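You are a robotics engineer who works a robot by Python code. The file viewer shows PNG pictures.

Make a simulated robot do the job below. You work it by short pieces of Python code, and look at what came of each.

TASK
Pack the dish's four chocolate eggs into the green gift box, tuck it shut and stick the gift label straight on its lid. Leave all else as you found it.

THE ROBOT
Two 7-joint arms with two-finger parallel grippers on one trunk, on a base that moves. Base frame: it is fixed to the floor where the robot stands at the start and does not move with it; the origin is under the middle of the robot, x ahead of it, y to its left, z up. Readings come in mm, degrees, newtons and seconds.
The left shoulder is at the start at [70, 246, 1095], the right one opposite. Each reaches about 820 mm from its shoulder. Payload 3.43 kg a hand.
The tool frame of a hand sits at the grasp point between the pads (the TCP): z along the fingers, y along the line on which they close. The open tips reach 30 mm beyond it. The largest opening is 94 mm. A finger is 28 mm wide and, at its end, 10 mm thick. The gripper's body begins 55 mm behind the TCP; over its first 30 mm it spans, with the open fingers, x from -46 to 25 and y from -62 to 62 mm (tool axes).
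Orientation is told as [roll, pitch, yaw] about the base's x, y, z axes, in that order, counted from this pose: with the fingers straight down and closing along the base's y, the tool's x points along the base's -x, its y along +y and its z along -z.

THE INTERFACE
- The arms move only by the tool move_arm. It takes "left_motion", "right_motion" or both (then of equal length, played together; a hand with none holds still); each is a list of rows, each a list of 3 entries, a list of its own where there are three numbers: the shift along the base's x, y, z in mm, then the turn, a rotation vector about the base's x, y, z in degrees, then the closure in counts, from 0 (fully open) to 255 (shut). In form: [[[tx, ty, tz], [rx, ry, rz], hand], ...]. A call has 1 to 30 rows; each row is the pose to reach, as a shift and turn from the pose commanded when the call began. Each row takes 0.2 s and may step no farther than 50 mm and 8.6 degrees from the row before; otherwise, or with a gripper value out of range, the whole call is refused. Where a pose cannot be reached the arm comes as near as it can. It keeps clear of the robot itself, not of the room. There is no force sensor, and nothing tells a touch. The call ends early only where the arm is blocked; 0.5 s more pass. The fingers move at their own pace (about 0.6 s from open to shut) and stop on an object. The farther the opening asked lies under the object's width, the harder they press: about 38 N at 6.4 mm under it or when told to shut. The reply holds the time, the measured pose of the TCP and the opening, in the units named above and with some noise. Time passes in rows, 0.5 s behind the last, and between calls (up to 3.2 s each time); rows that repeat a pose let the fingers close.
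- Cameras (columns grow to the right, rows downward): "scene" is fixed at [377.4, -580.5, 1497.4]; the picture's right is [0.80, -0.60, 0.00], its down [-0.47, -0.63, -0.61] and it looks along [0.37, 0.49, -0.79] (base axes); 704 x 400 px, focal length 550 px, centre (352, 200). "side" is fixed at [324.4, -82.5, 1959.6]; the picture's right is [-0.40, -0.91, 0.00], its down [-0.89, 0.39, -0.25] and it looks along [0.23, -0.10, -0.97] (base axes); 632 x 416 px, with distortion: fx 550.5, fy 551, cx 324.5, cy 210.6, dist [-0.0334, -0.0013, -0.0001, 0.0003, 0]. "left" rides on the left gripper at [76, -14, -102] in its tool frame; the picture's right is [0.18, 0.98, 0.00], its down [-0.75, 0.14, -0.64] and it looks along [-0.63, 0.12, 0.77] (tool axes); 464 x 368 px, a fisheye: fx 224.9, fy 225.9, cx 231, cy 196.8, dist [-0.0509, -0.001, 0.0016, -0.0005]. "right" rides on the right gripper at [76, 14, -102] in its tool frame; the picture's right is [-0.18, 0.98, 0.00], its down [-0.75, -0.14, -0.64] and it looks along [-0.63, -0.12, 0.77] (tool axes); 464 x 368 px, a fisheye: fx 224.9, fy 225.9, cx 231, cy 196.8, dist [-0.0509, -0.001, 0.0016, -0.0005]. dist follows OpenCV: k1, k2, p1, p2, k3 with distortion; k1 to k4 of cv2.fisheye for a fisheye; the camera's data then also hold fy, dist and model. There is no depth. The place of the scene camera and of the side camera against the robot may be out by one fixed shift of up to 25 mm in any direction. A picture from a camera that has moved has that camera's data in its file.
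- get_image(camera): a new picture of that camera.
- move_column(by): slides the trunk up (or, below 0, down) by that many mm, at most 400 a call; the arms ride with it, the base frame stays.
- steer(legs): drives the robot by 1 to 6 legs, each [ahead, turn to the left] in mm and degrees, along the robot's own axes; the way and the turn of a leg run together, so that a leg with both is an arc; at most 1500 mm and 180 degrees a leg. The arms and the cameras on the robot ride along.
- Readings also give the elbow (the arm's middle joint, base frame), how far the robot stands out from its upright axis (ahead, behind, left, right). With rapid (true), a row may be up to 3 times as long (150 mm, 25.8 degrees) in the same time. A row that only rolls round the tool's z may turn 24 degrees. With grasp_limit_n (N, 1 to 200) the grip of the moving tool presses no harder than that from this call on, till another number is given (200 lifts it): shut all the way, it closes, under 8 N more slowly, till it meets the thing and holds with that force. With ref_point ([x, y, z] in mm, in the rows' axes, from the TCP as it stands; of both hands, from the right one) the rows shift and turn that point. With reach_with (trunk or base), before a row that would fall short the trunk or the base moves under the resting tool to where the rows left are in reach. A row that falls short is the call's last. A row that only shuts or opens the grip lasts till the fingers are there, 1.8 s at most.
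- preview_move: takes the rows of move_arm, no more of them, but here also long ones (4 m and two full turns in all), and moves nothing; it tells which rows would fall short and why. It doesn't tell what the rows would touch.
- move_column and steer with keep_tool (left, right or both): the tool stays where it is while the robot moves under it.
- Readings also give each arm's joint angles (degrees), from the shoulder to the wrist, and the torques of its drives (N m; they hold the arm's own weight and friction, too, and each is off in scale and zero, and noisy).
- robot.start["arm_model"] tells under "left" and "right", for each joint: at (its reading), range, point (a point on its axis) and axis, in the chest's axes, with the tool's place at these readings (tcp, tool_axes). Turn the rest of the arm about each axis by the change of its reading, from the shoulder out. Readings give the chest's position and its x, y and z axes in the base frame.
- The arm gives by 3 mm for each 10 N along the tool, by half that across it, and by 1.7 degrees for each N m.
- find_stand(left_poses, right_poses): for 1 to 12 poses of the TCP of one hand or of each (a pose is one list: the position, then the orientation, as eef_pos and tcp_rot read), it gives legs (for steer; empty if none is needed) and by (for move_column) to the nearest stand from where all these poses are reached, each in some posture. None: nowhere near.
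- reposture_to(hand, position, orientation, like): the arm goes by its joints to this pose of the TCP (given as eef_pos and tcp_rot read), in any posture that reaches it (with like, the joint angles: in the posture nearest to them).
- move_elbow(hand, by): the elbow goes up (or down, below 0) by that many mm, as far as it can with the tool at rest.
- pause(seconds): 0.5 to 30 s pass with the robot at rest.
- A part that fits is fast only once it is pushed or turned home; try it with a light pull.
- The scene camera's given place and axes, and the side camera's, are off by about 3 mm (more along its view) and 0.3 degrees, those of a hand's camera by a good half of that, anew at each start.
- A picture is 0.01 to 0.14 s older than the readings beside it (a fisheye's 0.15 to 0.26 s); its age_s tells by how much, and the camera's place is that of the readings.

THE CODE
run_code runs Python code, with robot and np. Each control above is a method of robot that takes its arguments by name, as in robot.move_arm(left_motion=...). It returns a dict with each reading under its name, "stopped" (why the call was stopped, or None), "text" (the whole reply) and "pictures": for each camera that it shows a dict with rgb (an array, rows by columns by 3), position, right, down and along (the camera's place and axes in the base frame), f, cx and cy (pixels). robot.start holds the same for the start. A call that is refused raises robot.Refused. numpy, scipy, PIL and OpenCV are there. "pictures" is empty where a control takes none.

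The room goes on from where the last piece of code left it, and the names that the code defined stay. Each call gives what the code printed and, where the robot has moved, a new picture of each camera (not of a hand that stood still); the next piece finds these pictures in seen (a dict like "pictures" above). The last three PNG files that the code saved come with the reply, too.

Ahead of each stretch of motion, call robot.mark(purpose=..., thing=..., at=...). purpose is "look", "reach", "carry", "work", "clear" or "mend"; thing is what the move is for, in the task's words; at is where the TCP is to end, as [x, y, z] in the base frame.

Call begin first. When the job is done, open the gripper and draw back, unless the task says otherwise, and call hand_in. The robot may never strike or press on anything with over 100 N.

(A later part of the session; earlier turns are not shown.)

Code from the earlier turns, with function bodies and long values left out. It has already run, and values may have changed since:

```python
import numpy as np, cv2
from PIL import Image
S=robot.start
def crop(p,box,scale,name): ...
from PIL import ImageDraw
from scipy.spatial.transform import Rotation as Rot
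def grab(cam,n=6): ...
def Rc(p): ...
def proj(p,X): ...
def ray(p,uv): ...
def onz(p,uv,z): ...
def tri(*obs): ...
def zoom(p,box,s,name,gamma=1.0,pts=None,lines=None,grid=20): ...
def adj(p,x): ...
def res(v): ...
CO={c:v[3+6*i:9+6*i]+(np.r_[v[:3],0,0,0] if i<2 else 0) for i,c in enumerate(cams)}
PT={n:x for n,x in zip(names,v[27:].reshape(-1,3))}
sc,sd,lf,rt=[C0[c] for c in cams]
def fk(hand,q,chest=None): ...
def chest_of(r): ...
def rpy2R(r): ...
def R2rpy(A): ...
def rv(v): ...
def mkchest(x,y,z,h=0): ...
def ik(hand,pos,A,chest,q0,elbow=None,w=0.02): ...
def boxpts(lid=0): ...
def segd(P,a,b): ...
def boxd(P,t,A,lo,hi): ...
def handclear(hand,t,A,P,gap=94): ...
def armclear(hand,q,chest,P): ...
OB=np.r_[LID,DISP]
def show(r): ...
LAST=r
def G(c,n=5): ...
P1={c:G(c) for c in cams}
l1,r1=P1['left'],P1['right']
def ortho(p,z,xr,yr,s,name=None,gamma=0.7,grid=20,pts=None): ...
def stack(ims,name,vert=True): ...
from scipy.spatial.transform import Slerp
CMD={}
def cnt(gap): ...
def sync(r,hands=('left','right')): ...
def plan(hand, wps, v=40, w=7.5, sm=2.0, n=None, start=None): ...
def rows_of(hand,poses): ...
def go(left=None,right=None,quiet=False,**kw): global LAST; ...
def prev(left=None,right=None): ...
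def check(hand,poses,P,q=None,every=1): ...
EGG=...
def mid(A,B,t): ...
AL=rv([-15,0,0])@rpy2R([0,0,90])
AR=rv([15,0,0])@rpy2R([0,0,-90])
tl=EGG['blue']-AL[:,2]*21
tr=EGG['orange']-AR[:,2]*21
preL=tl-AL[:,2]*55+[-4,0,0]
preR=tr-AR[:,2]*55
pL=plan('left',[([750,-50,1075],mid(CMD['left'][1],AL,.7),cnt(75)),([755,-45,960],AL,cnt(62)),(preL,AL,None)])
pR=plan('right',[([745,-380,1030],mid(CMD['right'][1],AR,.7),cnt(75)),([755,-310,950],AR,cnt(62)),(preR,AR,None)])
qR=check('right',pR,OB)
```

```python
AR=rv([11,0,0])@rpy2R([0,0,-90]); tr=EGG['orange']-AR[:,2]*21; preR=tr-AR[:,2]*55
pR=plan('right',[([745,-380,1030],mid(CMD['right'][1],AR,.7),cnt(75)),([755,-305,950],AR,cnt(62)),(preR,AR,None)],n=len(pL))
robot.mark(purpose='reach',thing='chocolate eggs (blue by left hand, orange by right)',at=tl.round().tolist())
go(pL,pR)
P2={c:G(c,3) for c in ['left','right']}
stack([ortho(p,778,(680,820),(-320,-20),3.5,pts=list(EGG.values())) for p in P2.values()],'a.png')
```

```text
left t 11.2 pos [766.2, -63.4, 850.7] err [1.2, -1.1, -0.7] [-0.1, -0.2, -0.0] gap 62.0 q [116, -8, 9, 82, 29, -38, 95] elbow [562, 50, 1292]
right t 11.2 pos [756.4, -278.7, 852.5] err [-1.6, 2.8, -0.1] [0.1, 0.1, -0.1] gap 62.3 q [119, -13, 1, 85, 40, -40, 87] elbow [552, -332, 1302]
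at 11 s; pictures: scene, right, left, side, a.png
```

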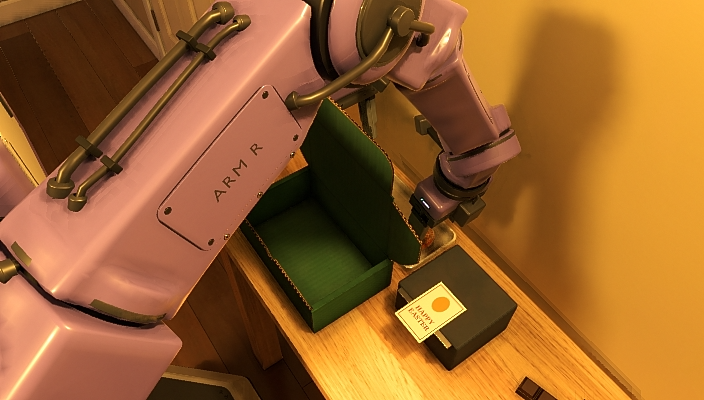

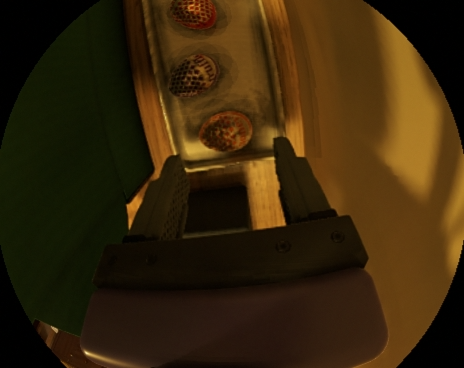

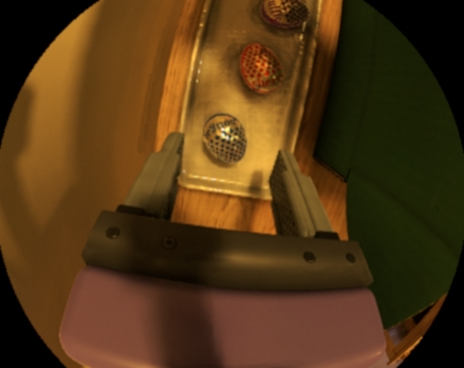

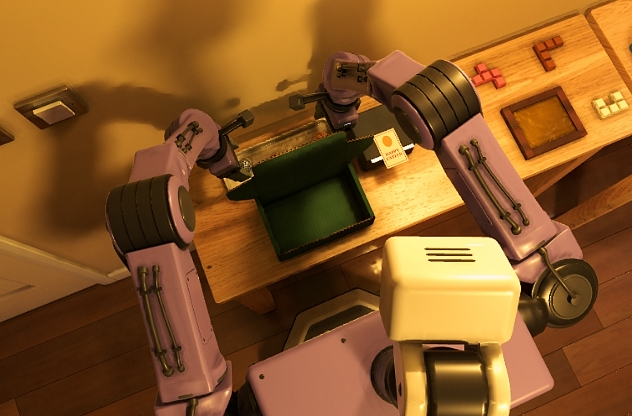

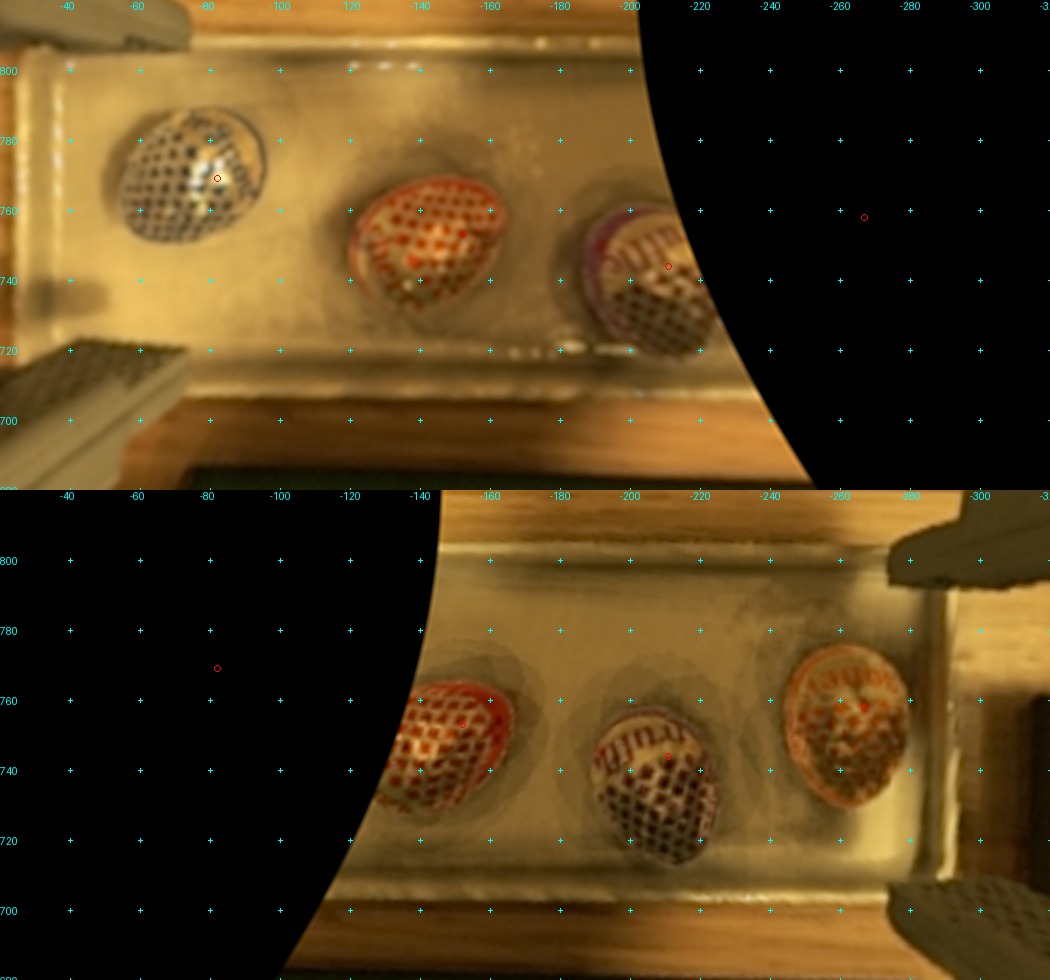

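```python
CT={'left':np.array([76,-14,-102.]),'right':np.array([76,14,-102.])}
# camera pose in the tool frame, from the start readings
CR={}
for h in ['left','right']:
    p=S['pictures'][h]; A=rpy2R(S[h+'_tcp_rot']); CR[h]=Rc(p)@A; CT[h]=A.T@(p['position']-np.array(S[h+'_eef_pos'])); print(h,CT[h].round(2),CR[h].round(3).tolist())
    p=LAST['pictures'].get(h) if LAST['pictures'] else None
    if p is not None: A=rpy2R(LAST[h+'_tcp_rot']); print('  now',(A.T@(p['position']-np.array(LAST[h+'_eef_pos']))).round(2))
def implied(h,p):
    A=Rc(p).T@CR[h]; return p['position']-A@CT[h],A
for h in ['left','right']:
    print(h,[ (implied(h,robot.get_image(camera=h)['pictures'][h])[0]-CMD[h][0]).round(1).tolist() for i in range(5)])
```

```text
left [  75.08  -13.75 -102.82] [[0.185, 0.983, 0.001], [-0.753, 0.142, -0.643], [-0.632, 0.118, 0.766]]
right [  76.3    13.92 -101.12] [[-0.184, 0.983, -0.001], [-0.754, -0.141, -0.642], [-0.631, -0.117, 0.767]]
left [[0.8, 0.1, -1.4], [0.8, 0.1, -1.4], [0.8, 0.1, -1.4], [0.8, 0.1, -1.4], [0.8, 0.1, -1.4]]
right [[-0.0, 3.4, 1.1], [-0.0, 3.4, 1.1], [-0.0, 3.4, 1.1], [-0.0, 3.4, 1.1], [-0.0, 3.4, 1.1]]
at 11 s; pictures: none, as the robot has not moved
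```

```python
CT={'left':np.array([76,-14,-102.]),'right':np.array([76,14,-102.])}
def orth(M):
    u,_,vt=np.linalg.svd(M); return u@vt
CR={'left':orth(np.array([[0.184,0.983,0],[-0.7535,0.141,-0.6425],[-0.6315,0.118,0.7663]])),'right':orth(np.array([[-0.184,0.983,0],[-0.7535,-0.141,-0.6425],[-0.6315,-0.118,0.7663]]))}
CMD['left'][0]=CMD['left'][0]+[0.8,-0.4,-0.8]; CMD['right'][0]=CMD['right'][0]+[-0.7,2.4,0.4]
def G(c,n=4,cmd=True):
    p=grab(c,n)
    if c in ('scene','side'): return adj(p,CO[c])
    if cmd:
        t,A,_=CMD[c]; p['position']=t+A@CT[c]; M=CR[c]@A.T; p['right'],p['down'],p['along']=M
    return p
P2={c:G(c,3) for c in ['left','right']}
stack([ortho(p,779,(690,820),(-300,-20),4.2,pts=list(EGG.values()),grid=10) for p in P2.values()],'a.png')
```

```text
at 11 s; pictures: a.png
```

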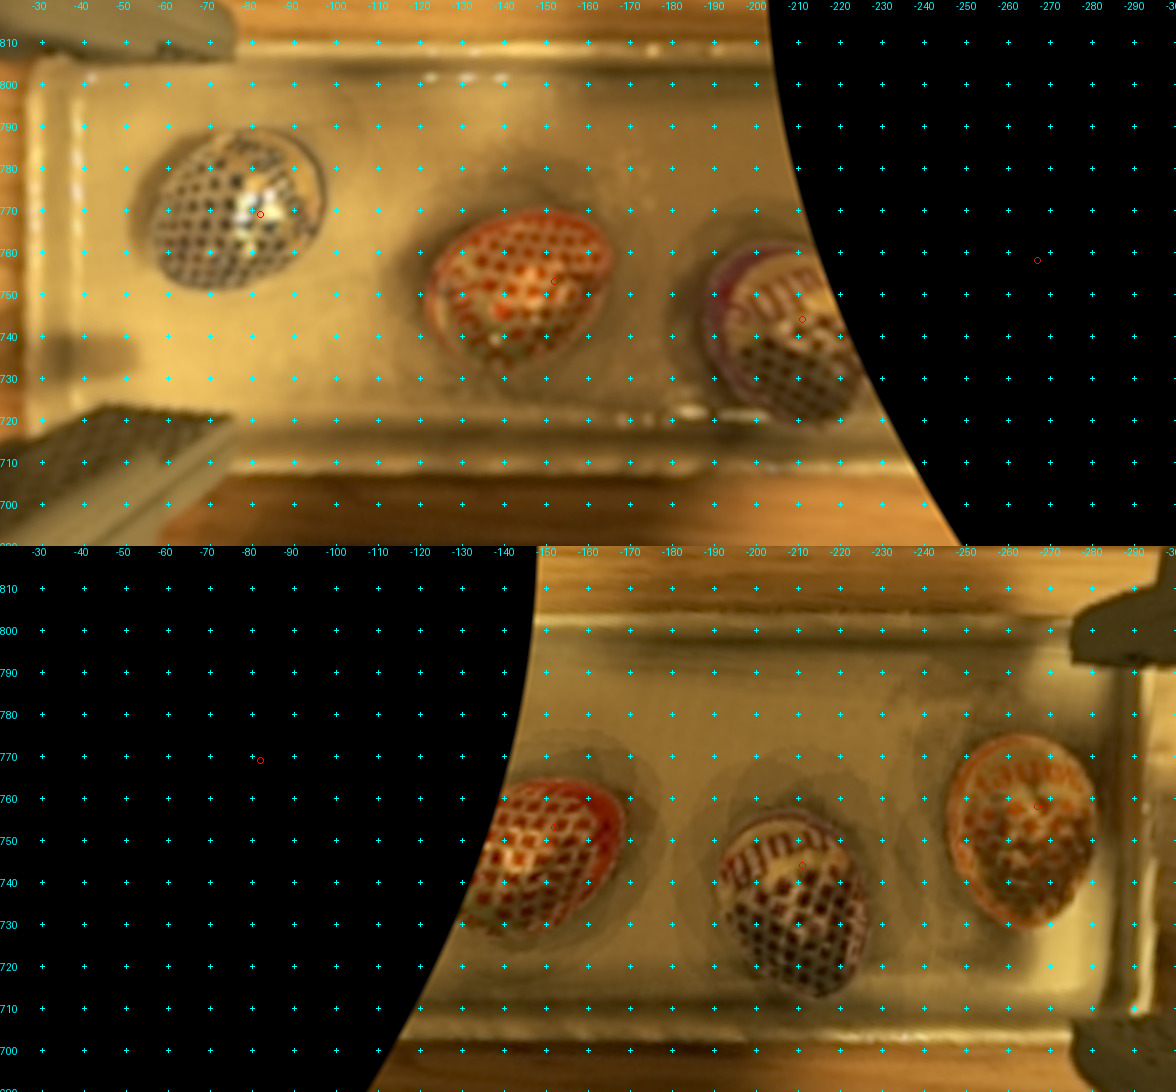

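```python
def fingerlines(h,gap,pose=None):
    t,A,_=pose or CMD[h]; L=[]
    for s_ in (-1,1):
        L.append([t+A@np.array(c,float) for c in [(14,s_*gap/2,-20),(14,s_*gap/2,30),(-14,s_*gap/2,30),(-14,s_*gap/2,-20)]])
        L.append([t+A@np.array(c,float) for c in [(14,s_*gap/2,30),(14,s_*(gap/2+10),30),(14,s_*(gap/2+10),10)]])
    return L
stack([zoom(P2[h],(110,110,350,250),5,None,0.5,lines=fingerlines(h,62.1),grid=10) for h in ['left','right']],'a.png')
```

```text
at 11 s; pictures: a.png
```

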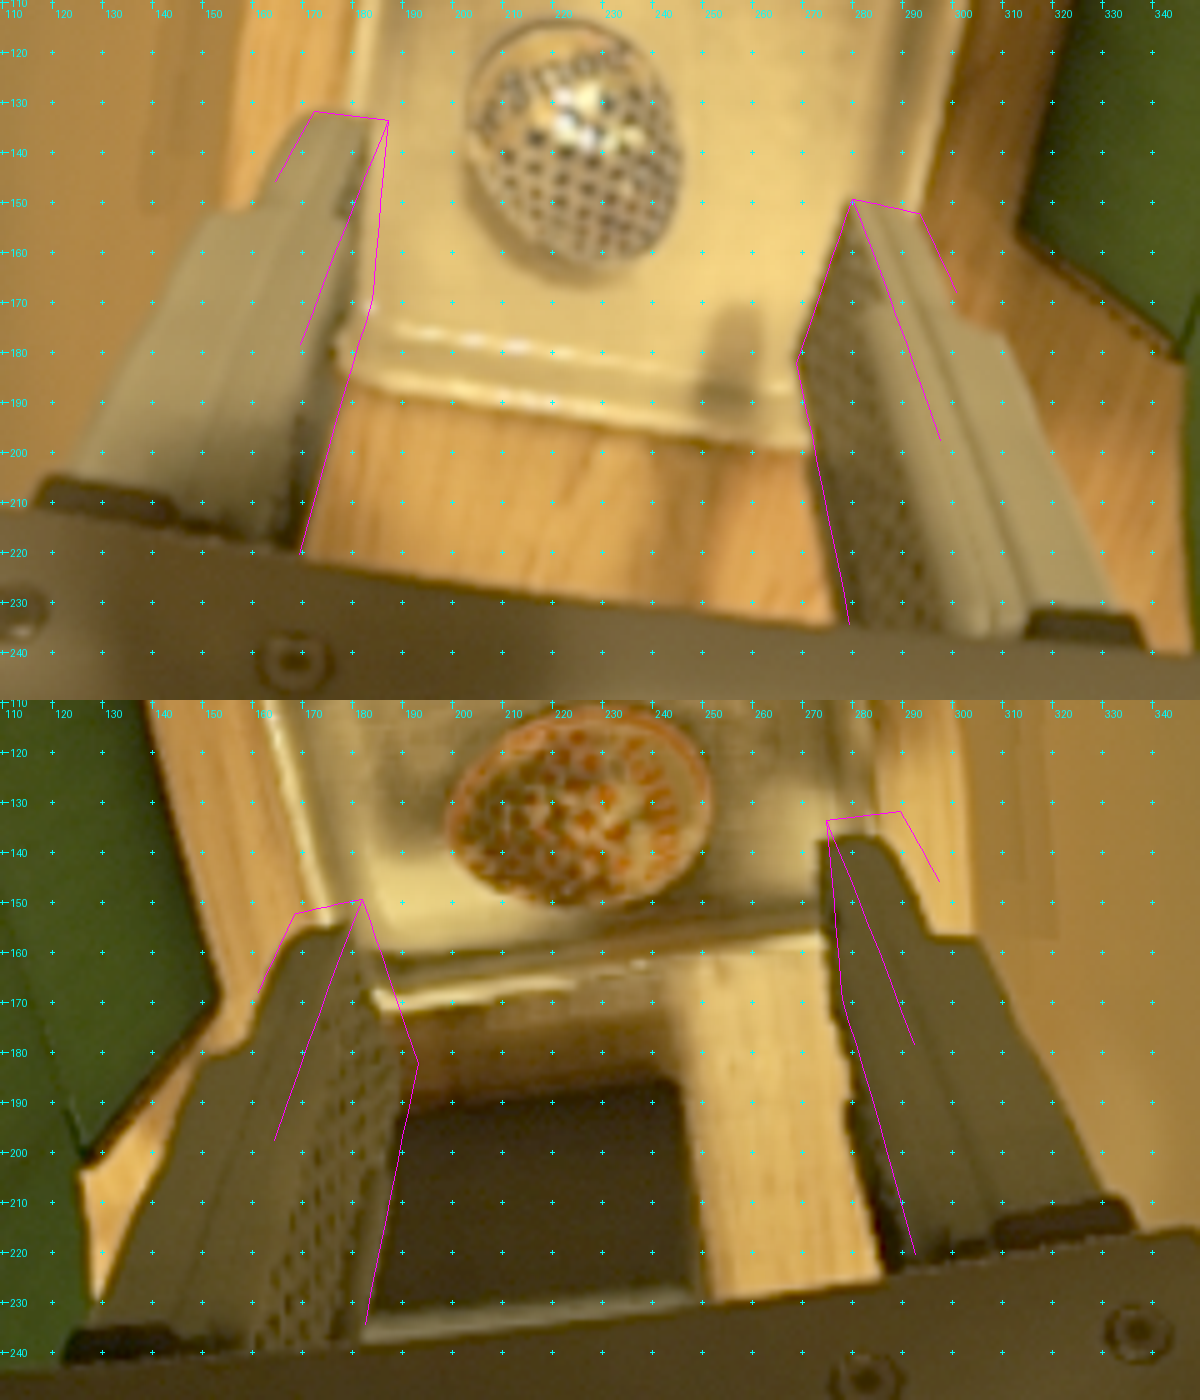

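```python
CT['left']=CT['left']+[-0.5,1.0,-0.4]; CT['right']=CT['right']+[1.4,1.5,1.2]
EGG={'blue':np.array([769,-76.5,779.]),'red':np.array([750.5,-144,779.]),'purple':np.array([736.5,-207,779.]),'orange':np.array([754,-262,779.])}
tl=EGG['blue']-AL[:,2]*21; tr=EGG['orange']-AR[:,2]*21
pL=plan('left',[(tl-AL[:,2]*28,AL,cnt(50),20),(tl,AL,None,14)],sm=1.5)
pR=plan('right',[(tr-AR[:,2]*28,AR,cnt(58),20),(tr,AR,None,14)],sm=1.5,n=len(pL))
check('left',pL,OB); check('right',pR,OB)
go(pL,pR)
P3={c:G(c,2) for c in ['left','right']}
stack([zoom(P3[h],(110,90,350,250),4,None,0.5,grid=0) for h in ['left','right']],'a.png')
```

```text
left 5 rows {'wr': (45, 4), 'neck': (51, 4), 'body': (26, 0), 'cam': (84, 4), 'fing': (43, 0), 'fore': (58, 4), 'wall': (19, 2), 'ik': (0, 4)} q [107, -9, 8, 74, 28, -36, 94]
right 5 rows {'wr': (29, 4), 'neck': (41, 2), 'body': (14, 4), 'cam': (73, 4), 'fing': (36, 4), 'fore': (22, 4), 'wall': (32, 0), 'ik': (0, 4)} q [110, -15, 0, 80, 40, -36, 86]
left t 13.6 pos [768.2, -67.5, 809.6] err [-0.8, 3.6, 10.3] [0.4, -1.5, 0.2] gap 49.2 q [109, -9, 8, 76, 28, -34, 94] elbow [571, 41, 1257]
right t 13.6 pos [752.6, -267.4, 799.0] err [-1.4, -1.4, -0.6] [-0.0, -0.1, -0.1] gap 58.3 q [109, -14, 0, 79, 40, -36, 86] elbow [562, -327, 1261]
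at 14 s; pictures: scene, right, left, side, a.png
```

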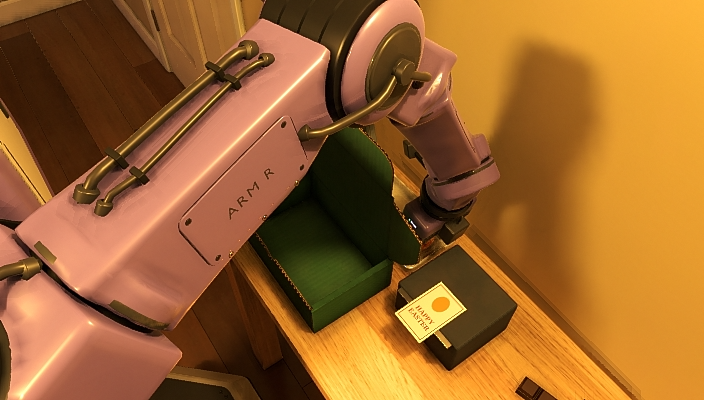

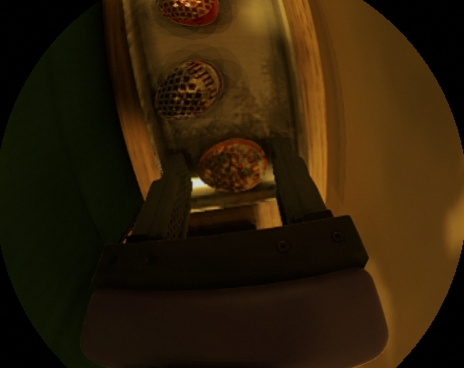

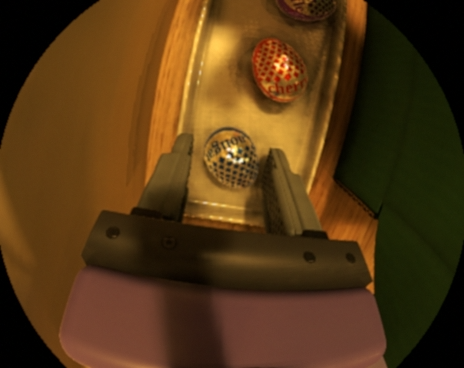

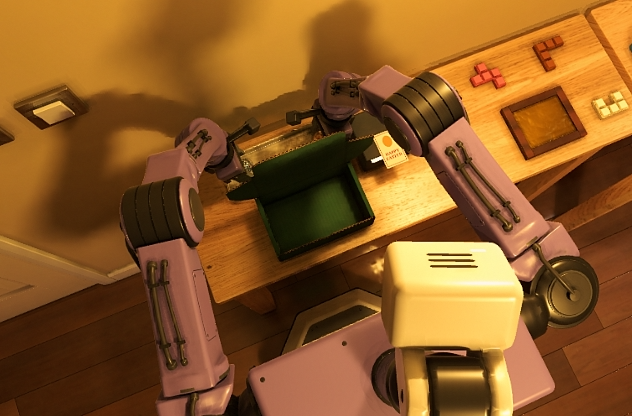

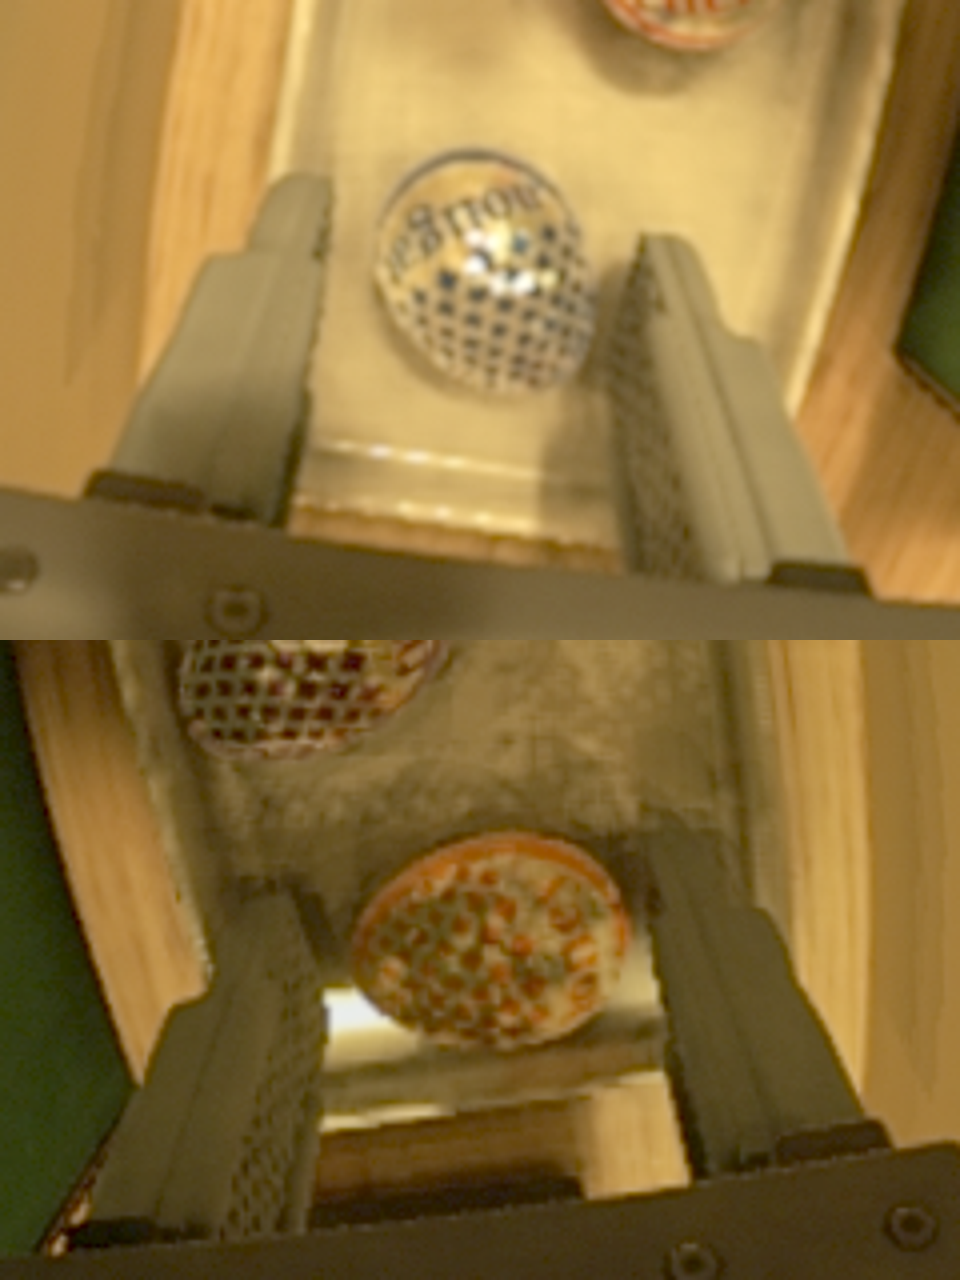

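```python
robot.mark(purpose='mend',thing='blue chocolate egg (finger met the dish rim)',at=(tl+[-3,0,1]).round().tolist())
tl2=tl+[-3,0,0]-AL[:,2]*1.5
pL=plan('left',[(tl-AL[:,2]*14,AL,cnt(45),14),(tl2-AL[:,2]*12.5,AL,None,2),(tl2,AL,None,8)],sm=1.0)
go(pL)
p=G('left',2); zoom(p,(110,90,350,250),4,'a.png',0.5,grid=0)
```

```text
left t 15.3 pos [766.2, -71.0, 801.8] err [0.2, -0.3, 1.1] [0.1, 0.0, 0.1] gap 45.1 q [108, -10, 8, 75, 29, -35, 94] elbow [571, 43, 1252]
at 15 s; pictures: scene, left, side, a.png
```

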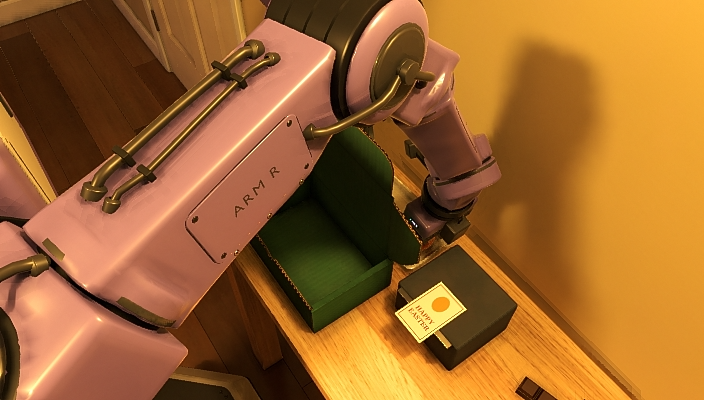

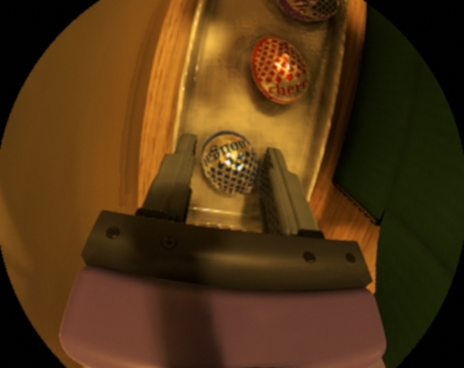

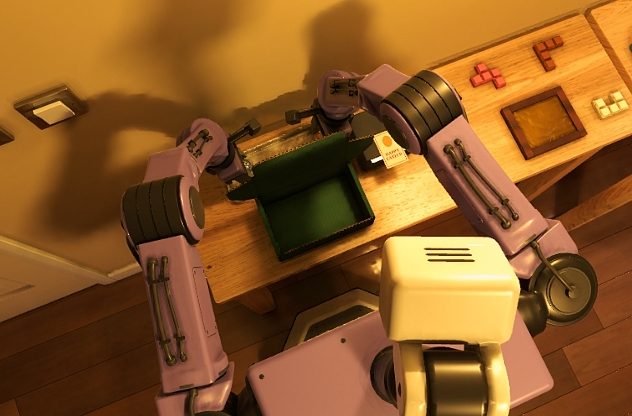

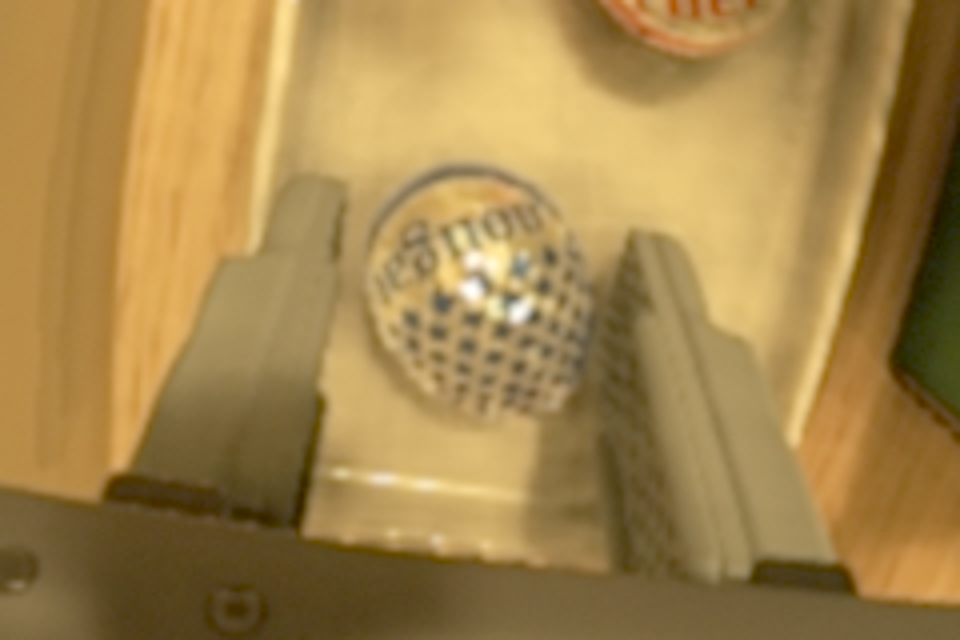

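```python
def grip(hands,c,n=1,**kw):
    return go(**{h:[[CMD[h][0],CMD[h][1],c]]*n for h in hands},**kw)
robot.mark(purpose='reach',thing='chocolate eggs (blue and orange)',at=CMD['left'][0].round().tolist())
grip(['left','right'],255,grasp_limit_n=8)
P3={c:G(c,2) for c in ['left','right']}
stack([zoom(P3[h],(110,90,350,250),4,None,0.5,grid=0) for h in ['left','right']],'a.png')
RIM=np.array([p for a,b in [('FLt','FRt'),('FRt','BRt'),('FLt','BLt')] for p in np.linspace(PT[a],PT[b],40)]+[p for a,b,d in [('FRt','BRt',11),('FLt','BLt',-11)] for p in np.linspace(PT[a],PT[b],30)+[0,d,0]])
OB2=np.r_[OB,RIM]
```

```text
left t 17.3 pos [766.4, -71.0, 801.7] err [0.4, -0.3, 1.0] [0.1, 0.0, 0.1] gap 38.1 q [108, -10, 8, 75, 29, -35, 94] elbow [572, 43, 1250]
right t 17.3 pos [754.6, -267.7, 799.5] err [0.6, -1.7, -0.1] [0.0, 0.1, -0.1] gap 45.7 q [110, -14, 0, 80, 40, -36, 86] elbow [565, -326, 1263]
at 17 s; pictures: scene, right, left, side, a.png
```

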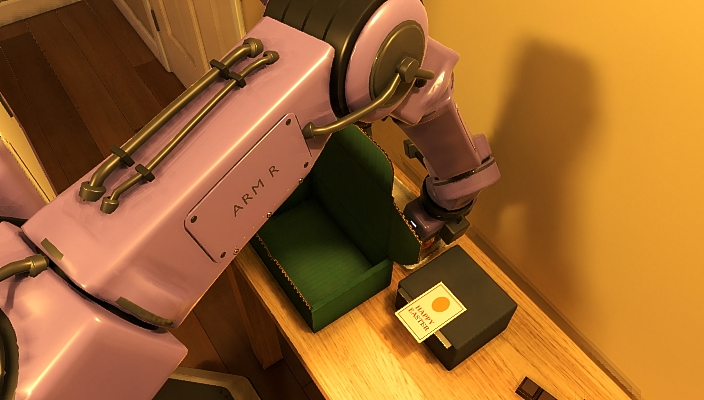

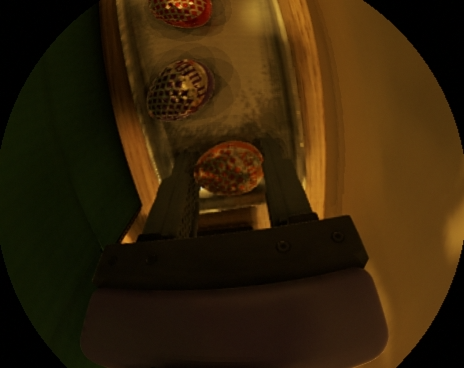

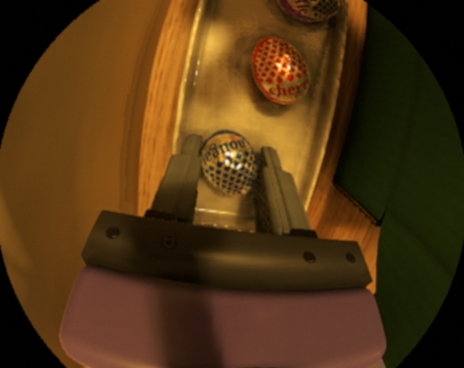

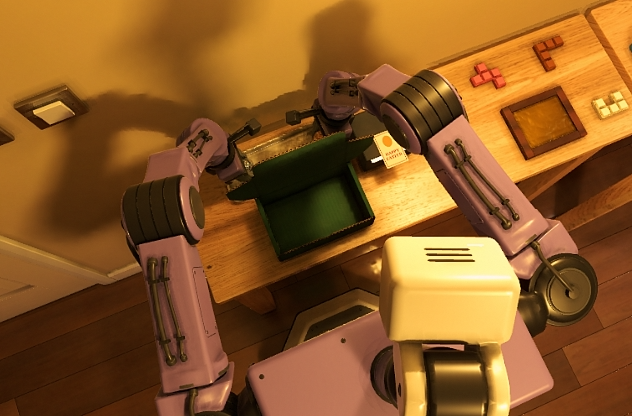

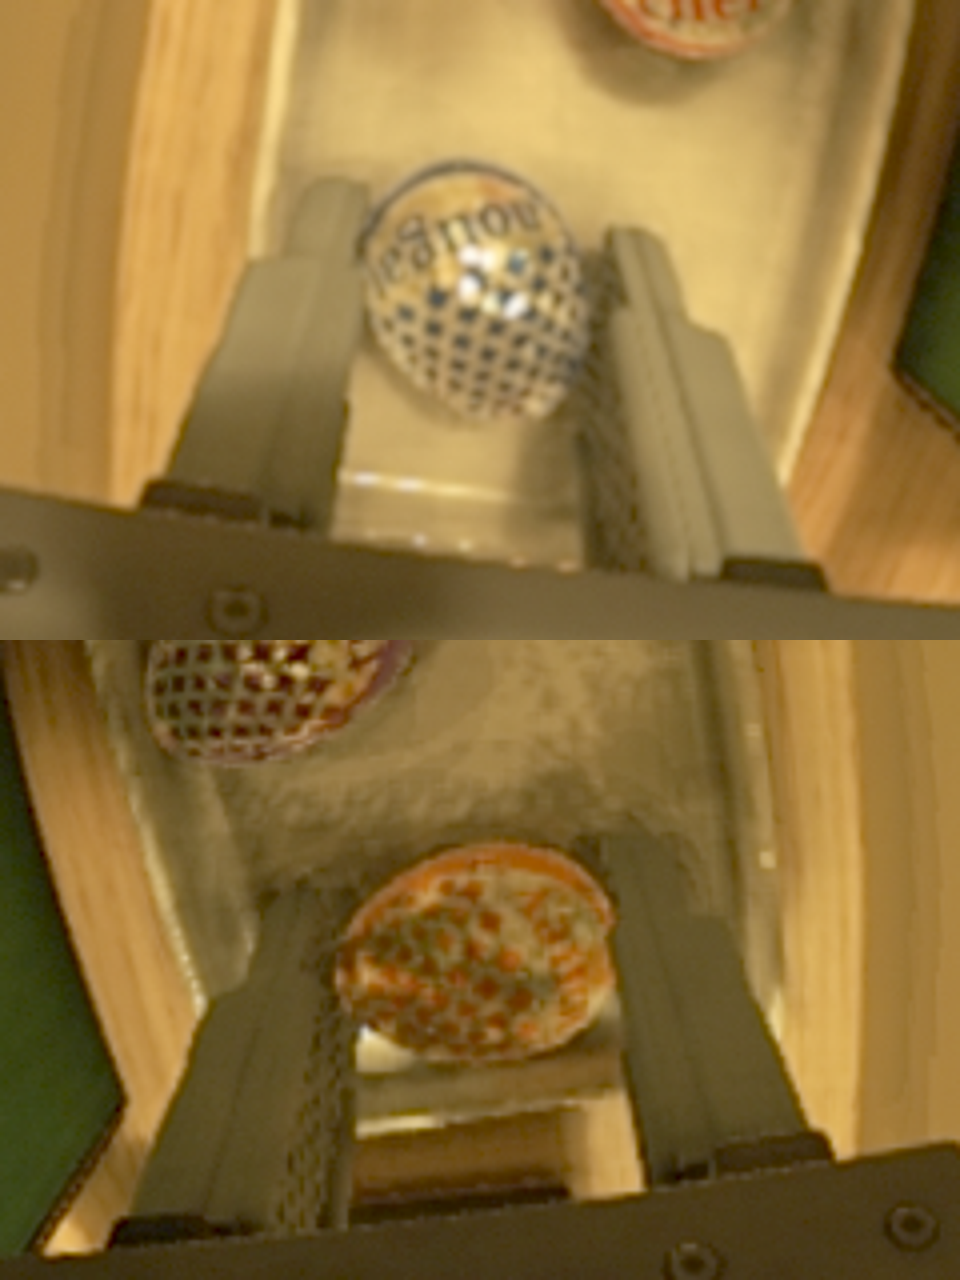

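```python
BLp=rv([0,-5,0])@rv([-10,0,0])@rpy2R([0,0,90]); BRp=rv([0,-6,0])@rv([9,0,0])@rpy2R([0,0,-90])
print(BLp[:,2].round(2),BRp[:,2].round(2))
placeL=np.array([598,-167,779.5])-BLp[:,2]*22.5
placeR=np.array([609,-207,779.5])-BRp[:,2]*21
def tipz(t,A,gap): return min((t+A@np.array([a,b,30]))[2] for a in(-13,13) for b in(-gap/2-9,gap/2+9))
print(tipz(placeL,BLp,46),tipz(placeR,BRp,54),tipz(*CMD['left'][:2],38),tipz(*CMD['right'][:2],46))
c=CMD['left'][0]
pL=plan('left',[(c+[-4,10,50],AL,None,25),([745,-12,1005],AL,None),([610,-12,1005],BLp,None),(placeL+[-8,22,110],BLp,None),(placeL+[0,2,22],BLp,None,30),(placeL,BLp,None,12)])
q=check('left',pL,OB2); prev(pL)
```

```text
[ 0.09 -0.17 -0.98] [ 0.1   0.16 -0.98]
767.1042281446207 764.8739686889226 768.3909087164992 767.684838409076
left 21 rows {'wr': (40, 18), 'neck': (46, 1), 'body': (17, 20), 'cam': (55, 20), 'fing': (35, 20), 'fore': (45, 20), 'wall': (23, 0), 'ik': (-2, 20)} q [121, -23, 24, 107, -49, -5, 172]
preview: left hand would fall short: row 18, 19, 20, 21 (row 18: the arm would meet the robot's body; short by 19.0 mm and 0.0 degrees; another posture of the arm reaches the last pose; with reach_with the robot looks for a place from which the rows are in reach)
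at 17 s; pictures: scene, side
```

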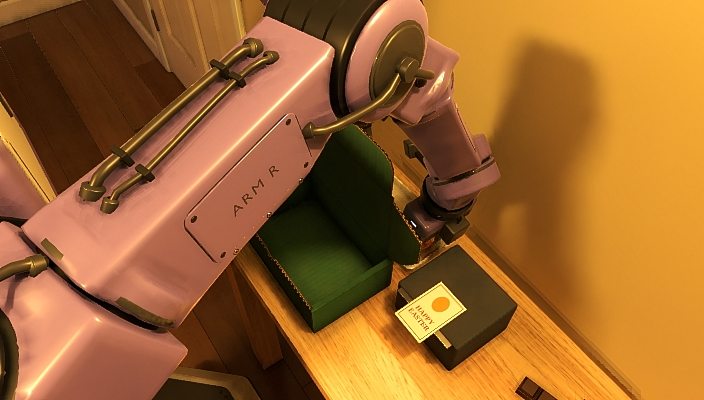

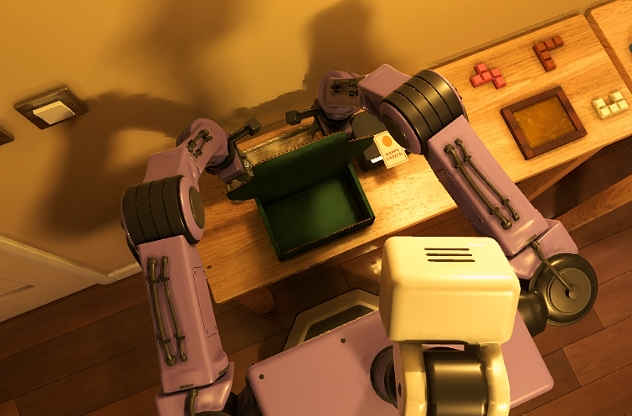

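```python
import io,contextlib
def carryL(B,egg):
    pl=np.array(egg)-B[:,2]*22.5; c=CMD['left'][0]
    return plan('left',[(c+[-4,10,50],AL,None,25),([745,-12,1005],AL,None),([610,-12,1005],mid(AL,B,.6),None),(pl+[-8,22,110],B,None),(pl+[0,2,22],B,None,30),(pl,B,None,12)])
for ty,tx,yaw,e in [(0,0,90,(598,-167)),(0,-10,90,(598,-167)),(0,0,90,(600,-135)),(0,8,90,(600,-135)),(0,0,45,(600,-150)),(0,0,0,(600,-150)),(-10,0,0,(630,-150))]:
    B=rv([0,ty,0])@rv([tx,0,0])@rpy2R([0,0,yaw]); pL=carryL(B,[*e,779.5]); print(ty,tx,yaw,e); check('left',pL,OB2); prev(pL)
```

```text
0 0 90 (598, -167)
left 21 rows {'wr': (22, 18), 'neck': (37, 18), 'body': (15, 20), 'cam': (42, 20), 'fing': (36, 16), 'fore': (29, 18), 'wall': (23, 0), 'ik': (0, 20)} q [118, -23, 28, 99, -35, -26, 169]
preview: every row is in reach
0 -10 90 (598, -167)
left 21 rows {'wr': (23, 18), 'neck': (38, 20), 'body': (15, 18), 'cam': (42, 18), 'fing': (36, 16), 'fore': (30, 18), 'wall': (23, 0), 'ik': (0, 20)} q [120, -23, 23, 104, -2, -10, 128]
preview: every row is in reach
0 0 90 (600, -135)
left 20 rows {'wr': (21, 17), 'neck': (36, 17), 'body': (14, 19), 'cam': (40, 17), 'fing': (27, 15), 'fore': (28, 19), 'wall': (23, 0), 'ik': (0, 19)} q [121, -23, 24, 103, -28, -20, 159]
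preview: every row is in reach
0 8 90 (600, -135)
left 20 rows {'wr': (20, 17), 'neck': (35, 18), 'body': (13, 17), 'cam': (40, 19), 'fing': (26, 15), 'fore': (24, 19), 'wall': (23, 0), 'ik': (-3, 19)} q [118, -23, 27, 99, -35, -34, 172]
preview: left hand would fall short: row 17, 18, 19, 20 (row 17: the arm would meet the robot's body; short by 20.0 mm and 0.0 degrees; another posture of the arm reaches the last pose; with reach_with the robot looks for a place from which the rows are in reach)
0 0 45 (600, -150)
left 21 rows {'wr': (21, 20), 'neck': (36, 20), 'body': (0, 17), 'cam': (64, 20), 'fing': (33, 16), 'fore': (28, 20), 'wall': (23, 0), 'ik': (0, 20)} q [119, -23, 26, 101, -31, -23, 119]
preview: every row is in reach
0 0 0 (600, -150)
left 26 rows {'wr': (21, 25), 'neck': (36, 25), 'body': (12, 16), 'cam': (66, 25), 'fing': (40, 21), 'fore': (28, 25), 'wall': (23, 0), 'ik': (0, 25)} q [119, -23, 26, 101, -31, -23, 74]
preview: every row is in reach
-10 0 0 (630, -150)
left 26 rows {'wr': (25, 23), 'neck': (29, 25), 'body': (9, 17), 'cam': (48, 25), 'fing': (33, 21), 'fore': (35, 25), 'wall': (23, 0), 'ik': (0, 25)} q [119, -23, 26, 102, -66, -22, 106]
preview: every row is in reach
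at 17 s; pictures: scene, side
```

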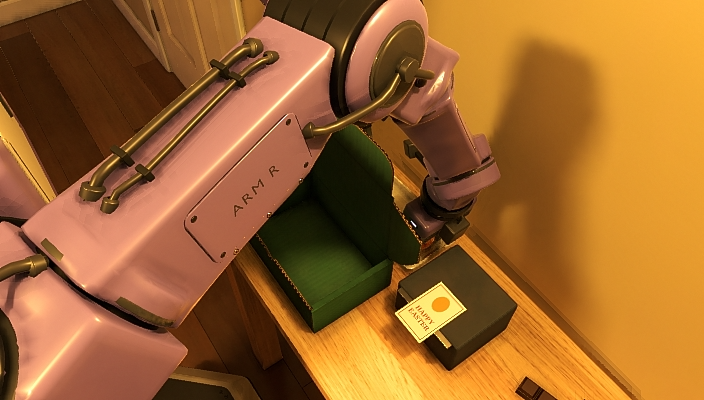

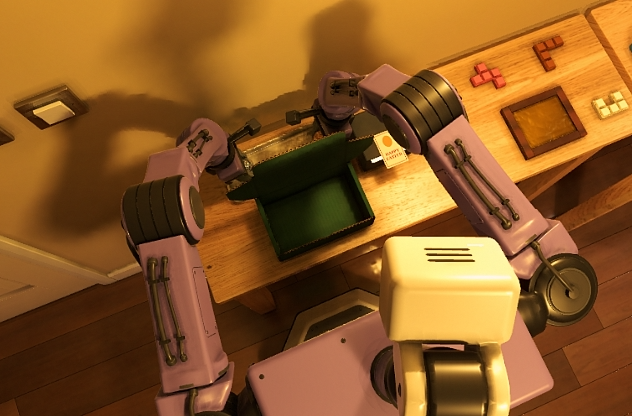

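```python
BK=rv([0,-10,0])@rpy2R([0,0,0])
placeL=np.array([629,-148,780.5])-BK[:,2]*22.5; c=CMD['left'][0]
pL=plan('left',[(c+[-4,10,50],AL,None,25),([745,-12,1005],AL,None),([600,-12,1005],mid(AL,BK,.45),None),(placeL+[-30,18,105],BK,None),(placeL+[-4,0,22],BK,None,30),(placeL,BK,None,12)])
print(tipz(placeL,BK,46)); check('left',pL,OB2); prev(pL)
robot.mark(purpose='carry',thing='blue chocolate egg into the gift box',at=placeL.round().tolist())
go(pL)
p=G('left',2); zoom(p,(60,30,400,260),3,'a.png',0.5,grid=0)
```

```text
770.8565155427383
left 26 rows {'wr': (26, 25), 'neck': (30, 25), 'body': (14, 25), 'cam': (49, 25), 'fing': (40, 25), 'fore': (36, 25), 'wall': (23, 0), 'ik': (0, 25)} q [119, -23, 26, 103, -66, -21, 107]
preview: every row is in reach
left t 23.7 pos [625.0, -145.7, 803.4] err [-0.1, 2.3, 0.7] [0.1, 0.1, -0.1] gap 37.8 q [112, -11, 33, 103, -79, -35, 116] elbow [562, 23, 1280]
at 24 s; pictures: scene, left, side, a.png
```

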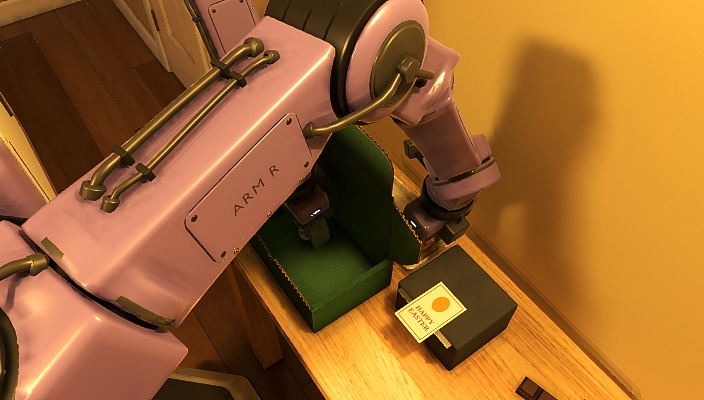

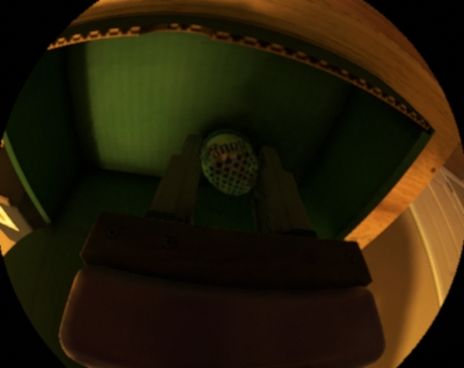

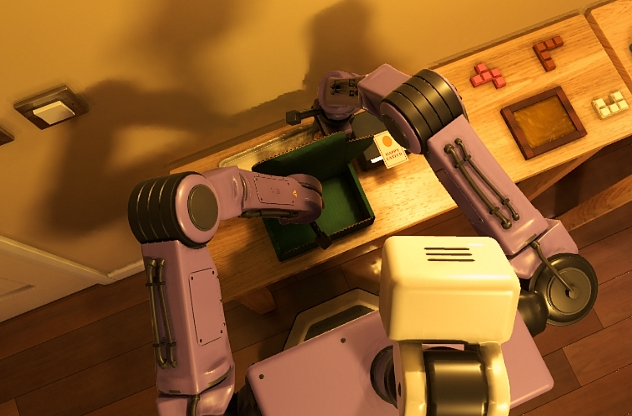

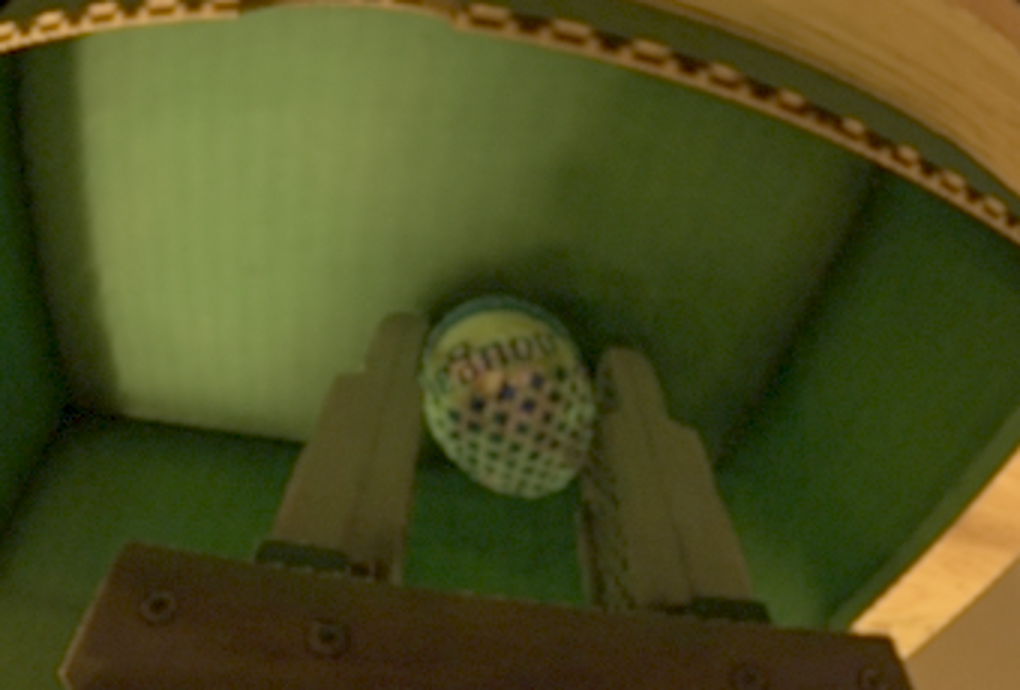

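```python
PB=G('left',4)
AL2=rv([0,2,0])@rv([-22,0,0])@rpy2R([0,0,90]); tl=EGG['red']+[.5,0,0]-AL2[:,2]*22
robot.mark(purpose='clear',thing='blue chocolate egg',at=(placeL+[-30,18,105]).round().tolist())
grip(['left'],cnt(47))
c=CMD['left'][0]
pL=plan('left',[(c+[-5,0,35],BK,None,22),(c+[-30,18,105],BK,None),([600,-12,1005],mid(AL2,BK,.45),cnt(54)),([748,-12,1005],AL2,None),(tl-AL2[:,2]*110+[2,0,0],AL2,None),(tl-AL2[:,2]*45,AL2,None,30)])
placeR=np.array([630,-216,780.])-BK[:,2]*21; c=CMD['right'][0]
pR=plan('right',[(c+[0,-3,60],AR,None,20),([750,-300,920],AR,None),([745,-358,1005],AR,None),([600,-358,1005],mid(AR,BK,.45),None),(placeR+[-30,-18,105],BK,None),(placeR+[-4,0,22],BK,None,30),(placeR,BK,None,12)])
print(tipz(placeR,BK,54),tipz(tl,AL2,54))
qL=check('left',pL,OB2); qR=check('right',pR,OB2); prev(pL,pR)
print(armclear('left',ik('left',tl,AL2,chest_of(LAST),qL)[0],chest_of(LAST),OB2))
print([int(np.linalg.norm(a[0]-b[0])) for a,b in zip(pL,pR)])
```

```text
left t 24.2 pos [624.2, -146.5, 803.8] err [-0.9, 1.5, 1.1] [0.1, 0.1, 0.0] gap 46.8 q [113, -11, 33, 103, -79, -35, 116] elbow [562, 23, 1280]
768.87930391322 765.4637466933864
left 24 rows {'wr': (27, 0), 'neck': (31, 0), 'body': (15, 23), 'cam': (55, 0), 'fing': (19, 2), 'fore': (36, 0), 'wall': (28, 20), 'ik': (0, 23)} q [104, 10, 37, 79, -20, -39, 127]
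right 27 rows {'wr': (23, 26), 'neck': (27, 26), 'body': (11, 26), 'cam': (47, 26), 'fing': (37, 24), 'fore': (24, 0), 'wall': (34, 0), 'ik': (0, 26)} q [122, -23, 18, 110, -80, -10, 112]
preview: every row is in reach
{'wr': 27, 'neck': 38, 'body': 14, 'cam': 72, 'fing': 13, 'fore': 32, 'elb': 151}
[175, 178, 187, 205, 226, 250, 280, 311, 329, 336, 343, 346, 346, 345, 341, 333, 324, 303, 270, 238, 213, 193, 176, 166]
at 25 s; pictures: scene, left, side
```

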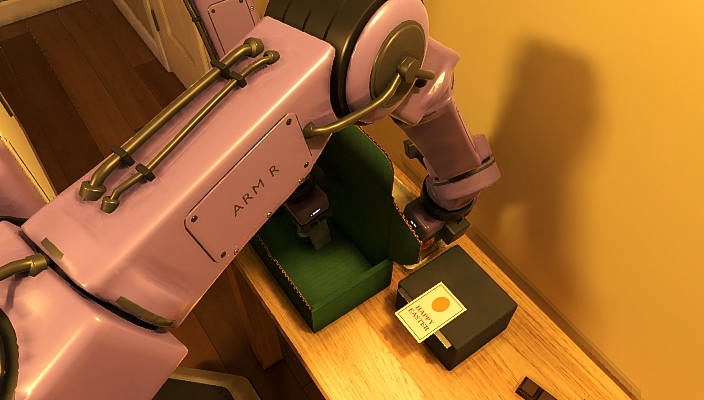

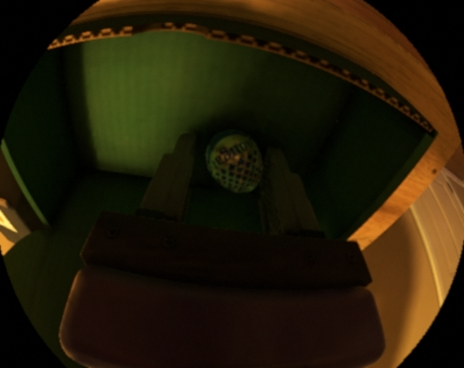

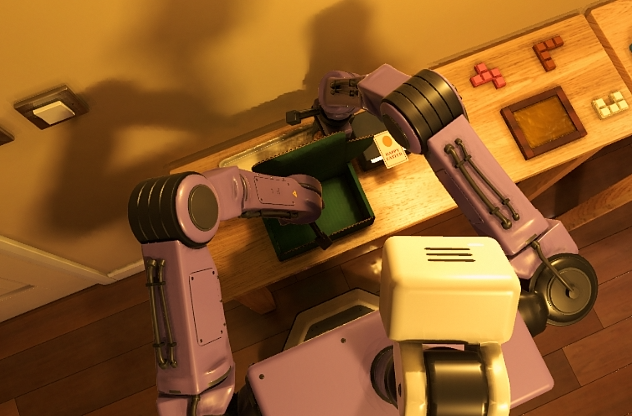

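```python
BK2=rv([0,-8,0])@rpy2R([0,0,0]); placeR=np.array([627,-216,779.5])-BK2[:,2]*21; c=CMD['right'][0]
pR=plan('right',[(c+[0,-3,60],AR,None,20),([750,-300,920],AR,None),([745,-358,1005],AR,None),([600,-358,1005],mid(AR,BK2,.45),None),(placeR+[-30,-18,105],BK2,None),(placeR+[-4,0,22],BK2,None,30),(placeR,BK2,None,12)])
check('right',pR,OB2)
robot.mark(purpose='carry',thing='orange chocolate egg into the gift box (left hand reaches for the red egg)',at=placeR.round().tolist())
go(pL,pR)
P4={c:G(c,3) for c in ['left','right']}
ortho(P4['left'],779,(690,820),(-260,-40),4.5,'a.png',pts=list(EGG.values()),grid=10)
zoom(P4['right'],(60,30,400,260),3,'b.png',0.5,grid=0)
```

```text
right 27 rows {'wr': (20, 26), 'neck': (26, 26), 'body': (11, 26), 'cam': (50, 26), 'fing': (39, 25), 'fore': (24, 0), 'wall': (34, 0), 'ik': (0, 26)} q [122, -23, 18, 109, -62, -9, 94]
left t 31.6 pos [753.8, -118.9, 840.8] err [0.6, 0.0, -0.3] [0.1, 0.0, -0.2] gap 52.7 q [104, 10, 36, 79, -18, -38, 126] elbow [578, 127, 1243]
right t 31.6 pos [623.1, -216.5, 800.4] err [-1.0, -0.5, 0.1] [0.0, 0.2, -0.4] gap 45.7 q [115, -6, 27, 109, -83, -28, 112] elbow [561, -356, 1293]
at 32 s; pictures: scene, right, left, side, a.png, b.png
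```

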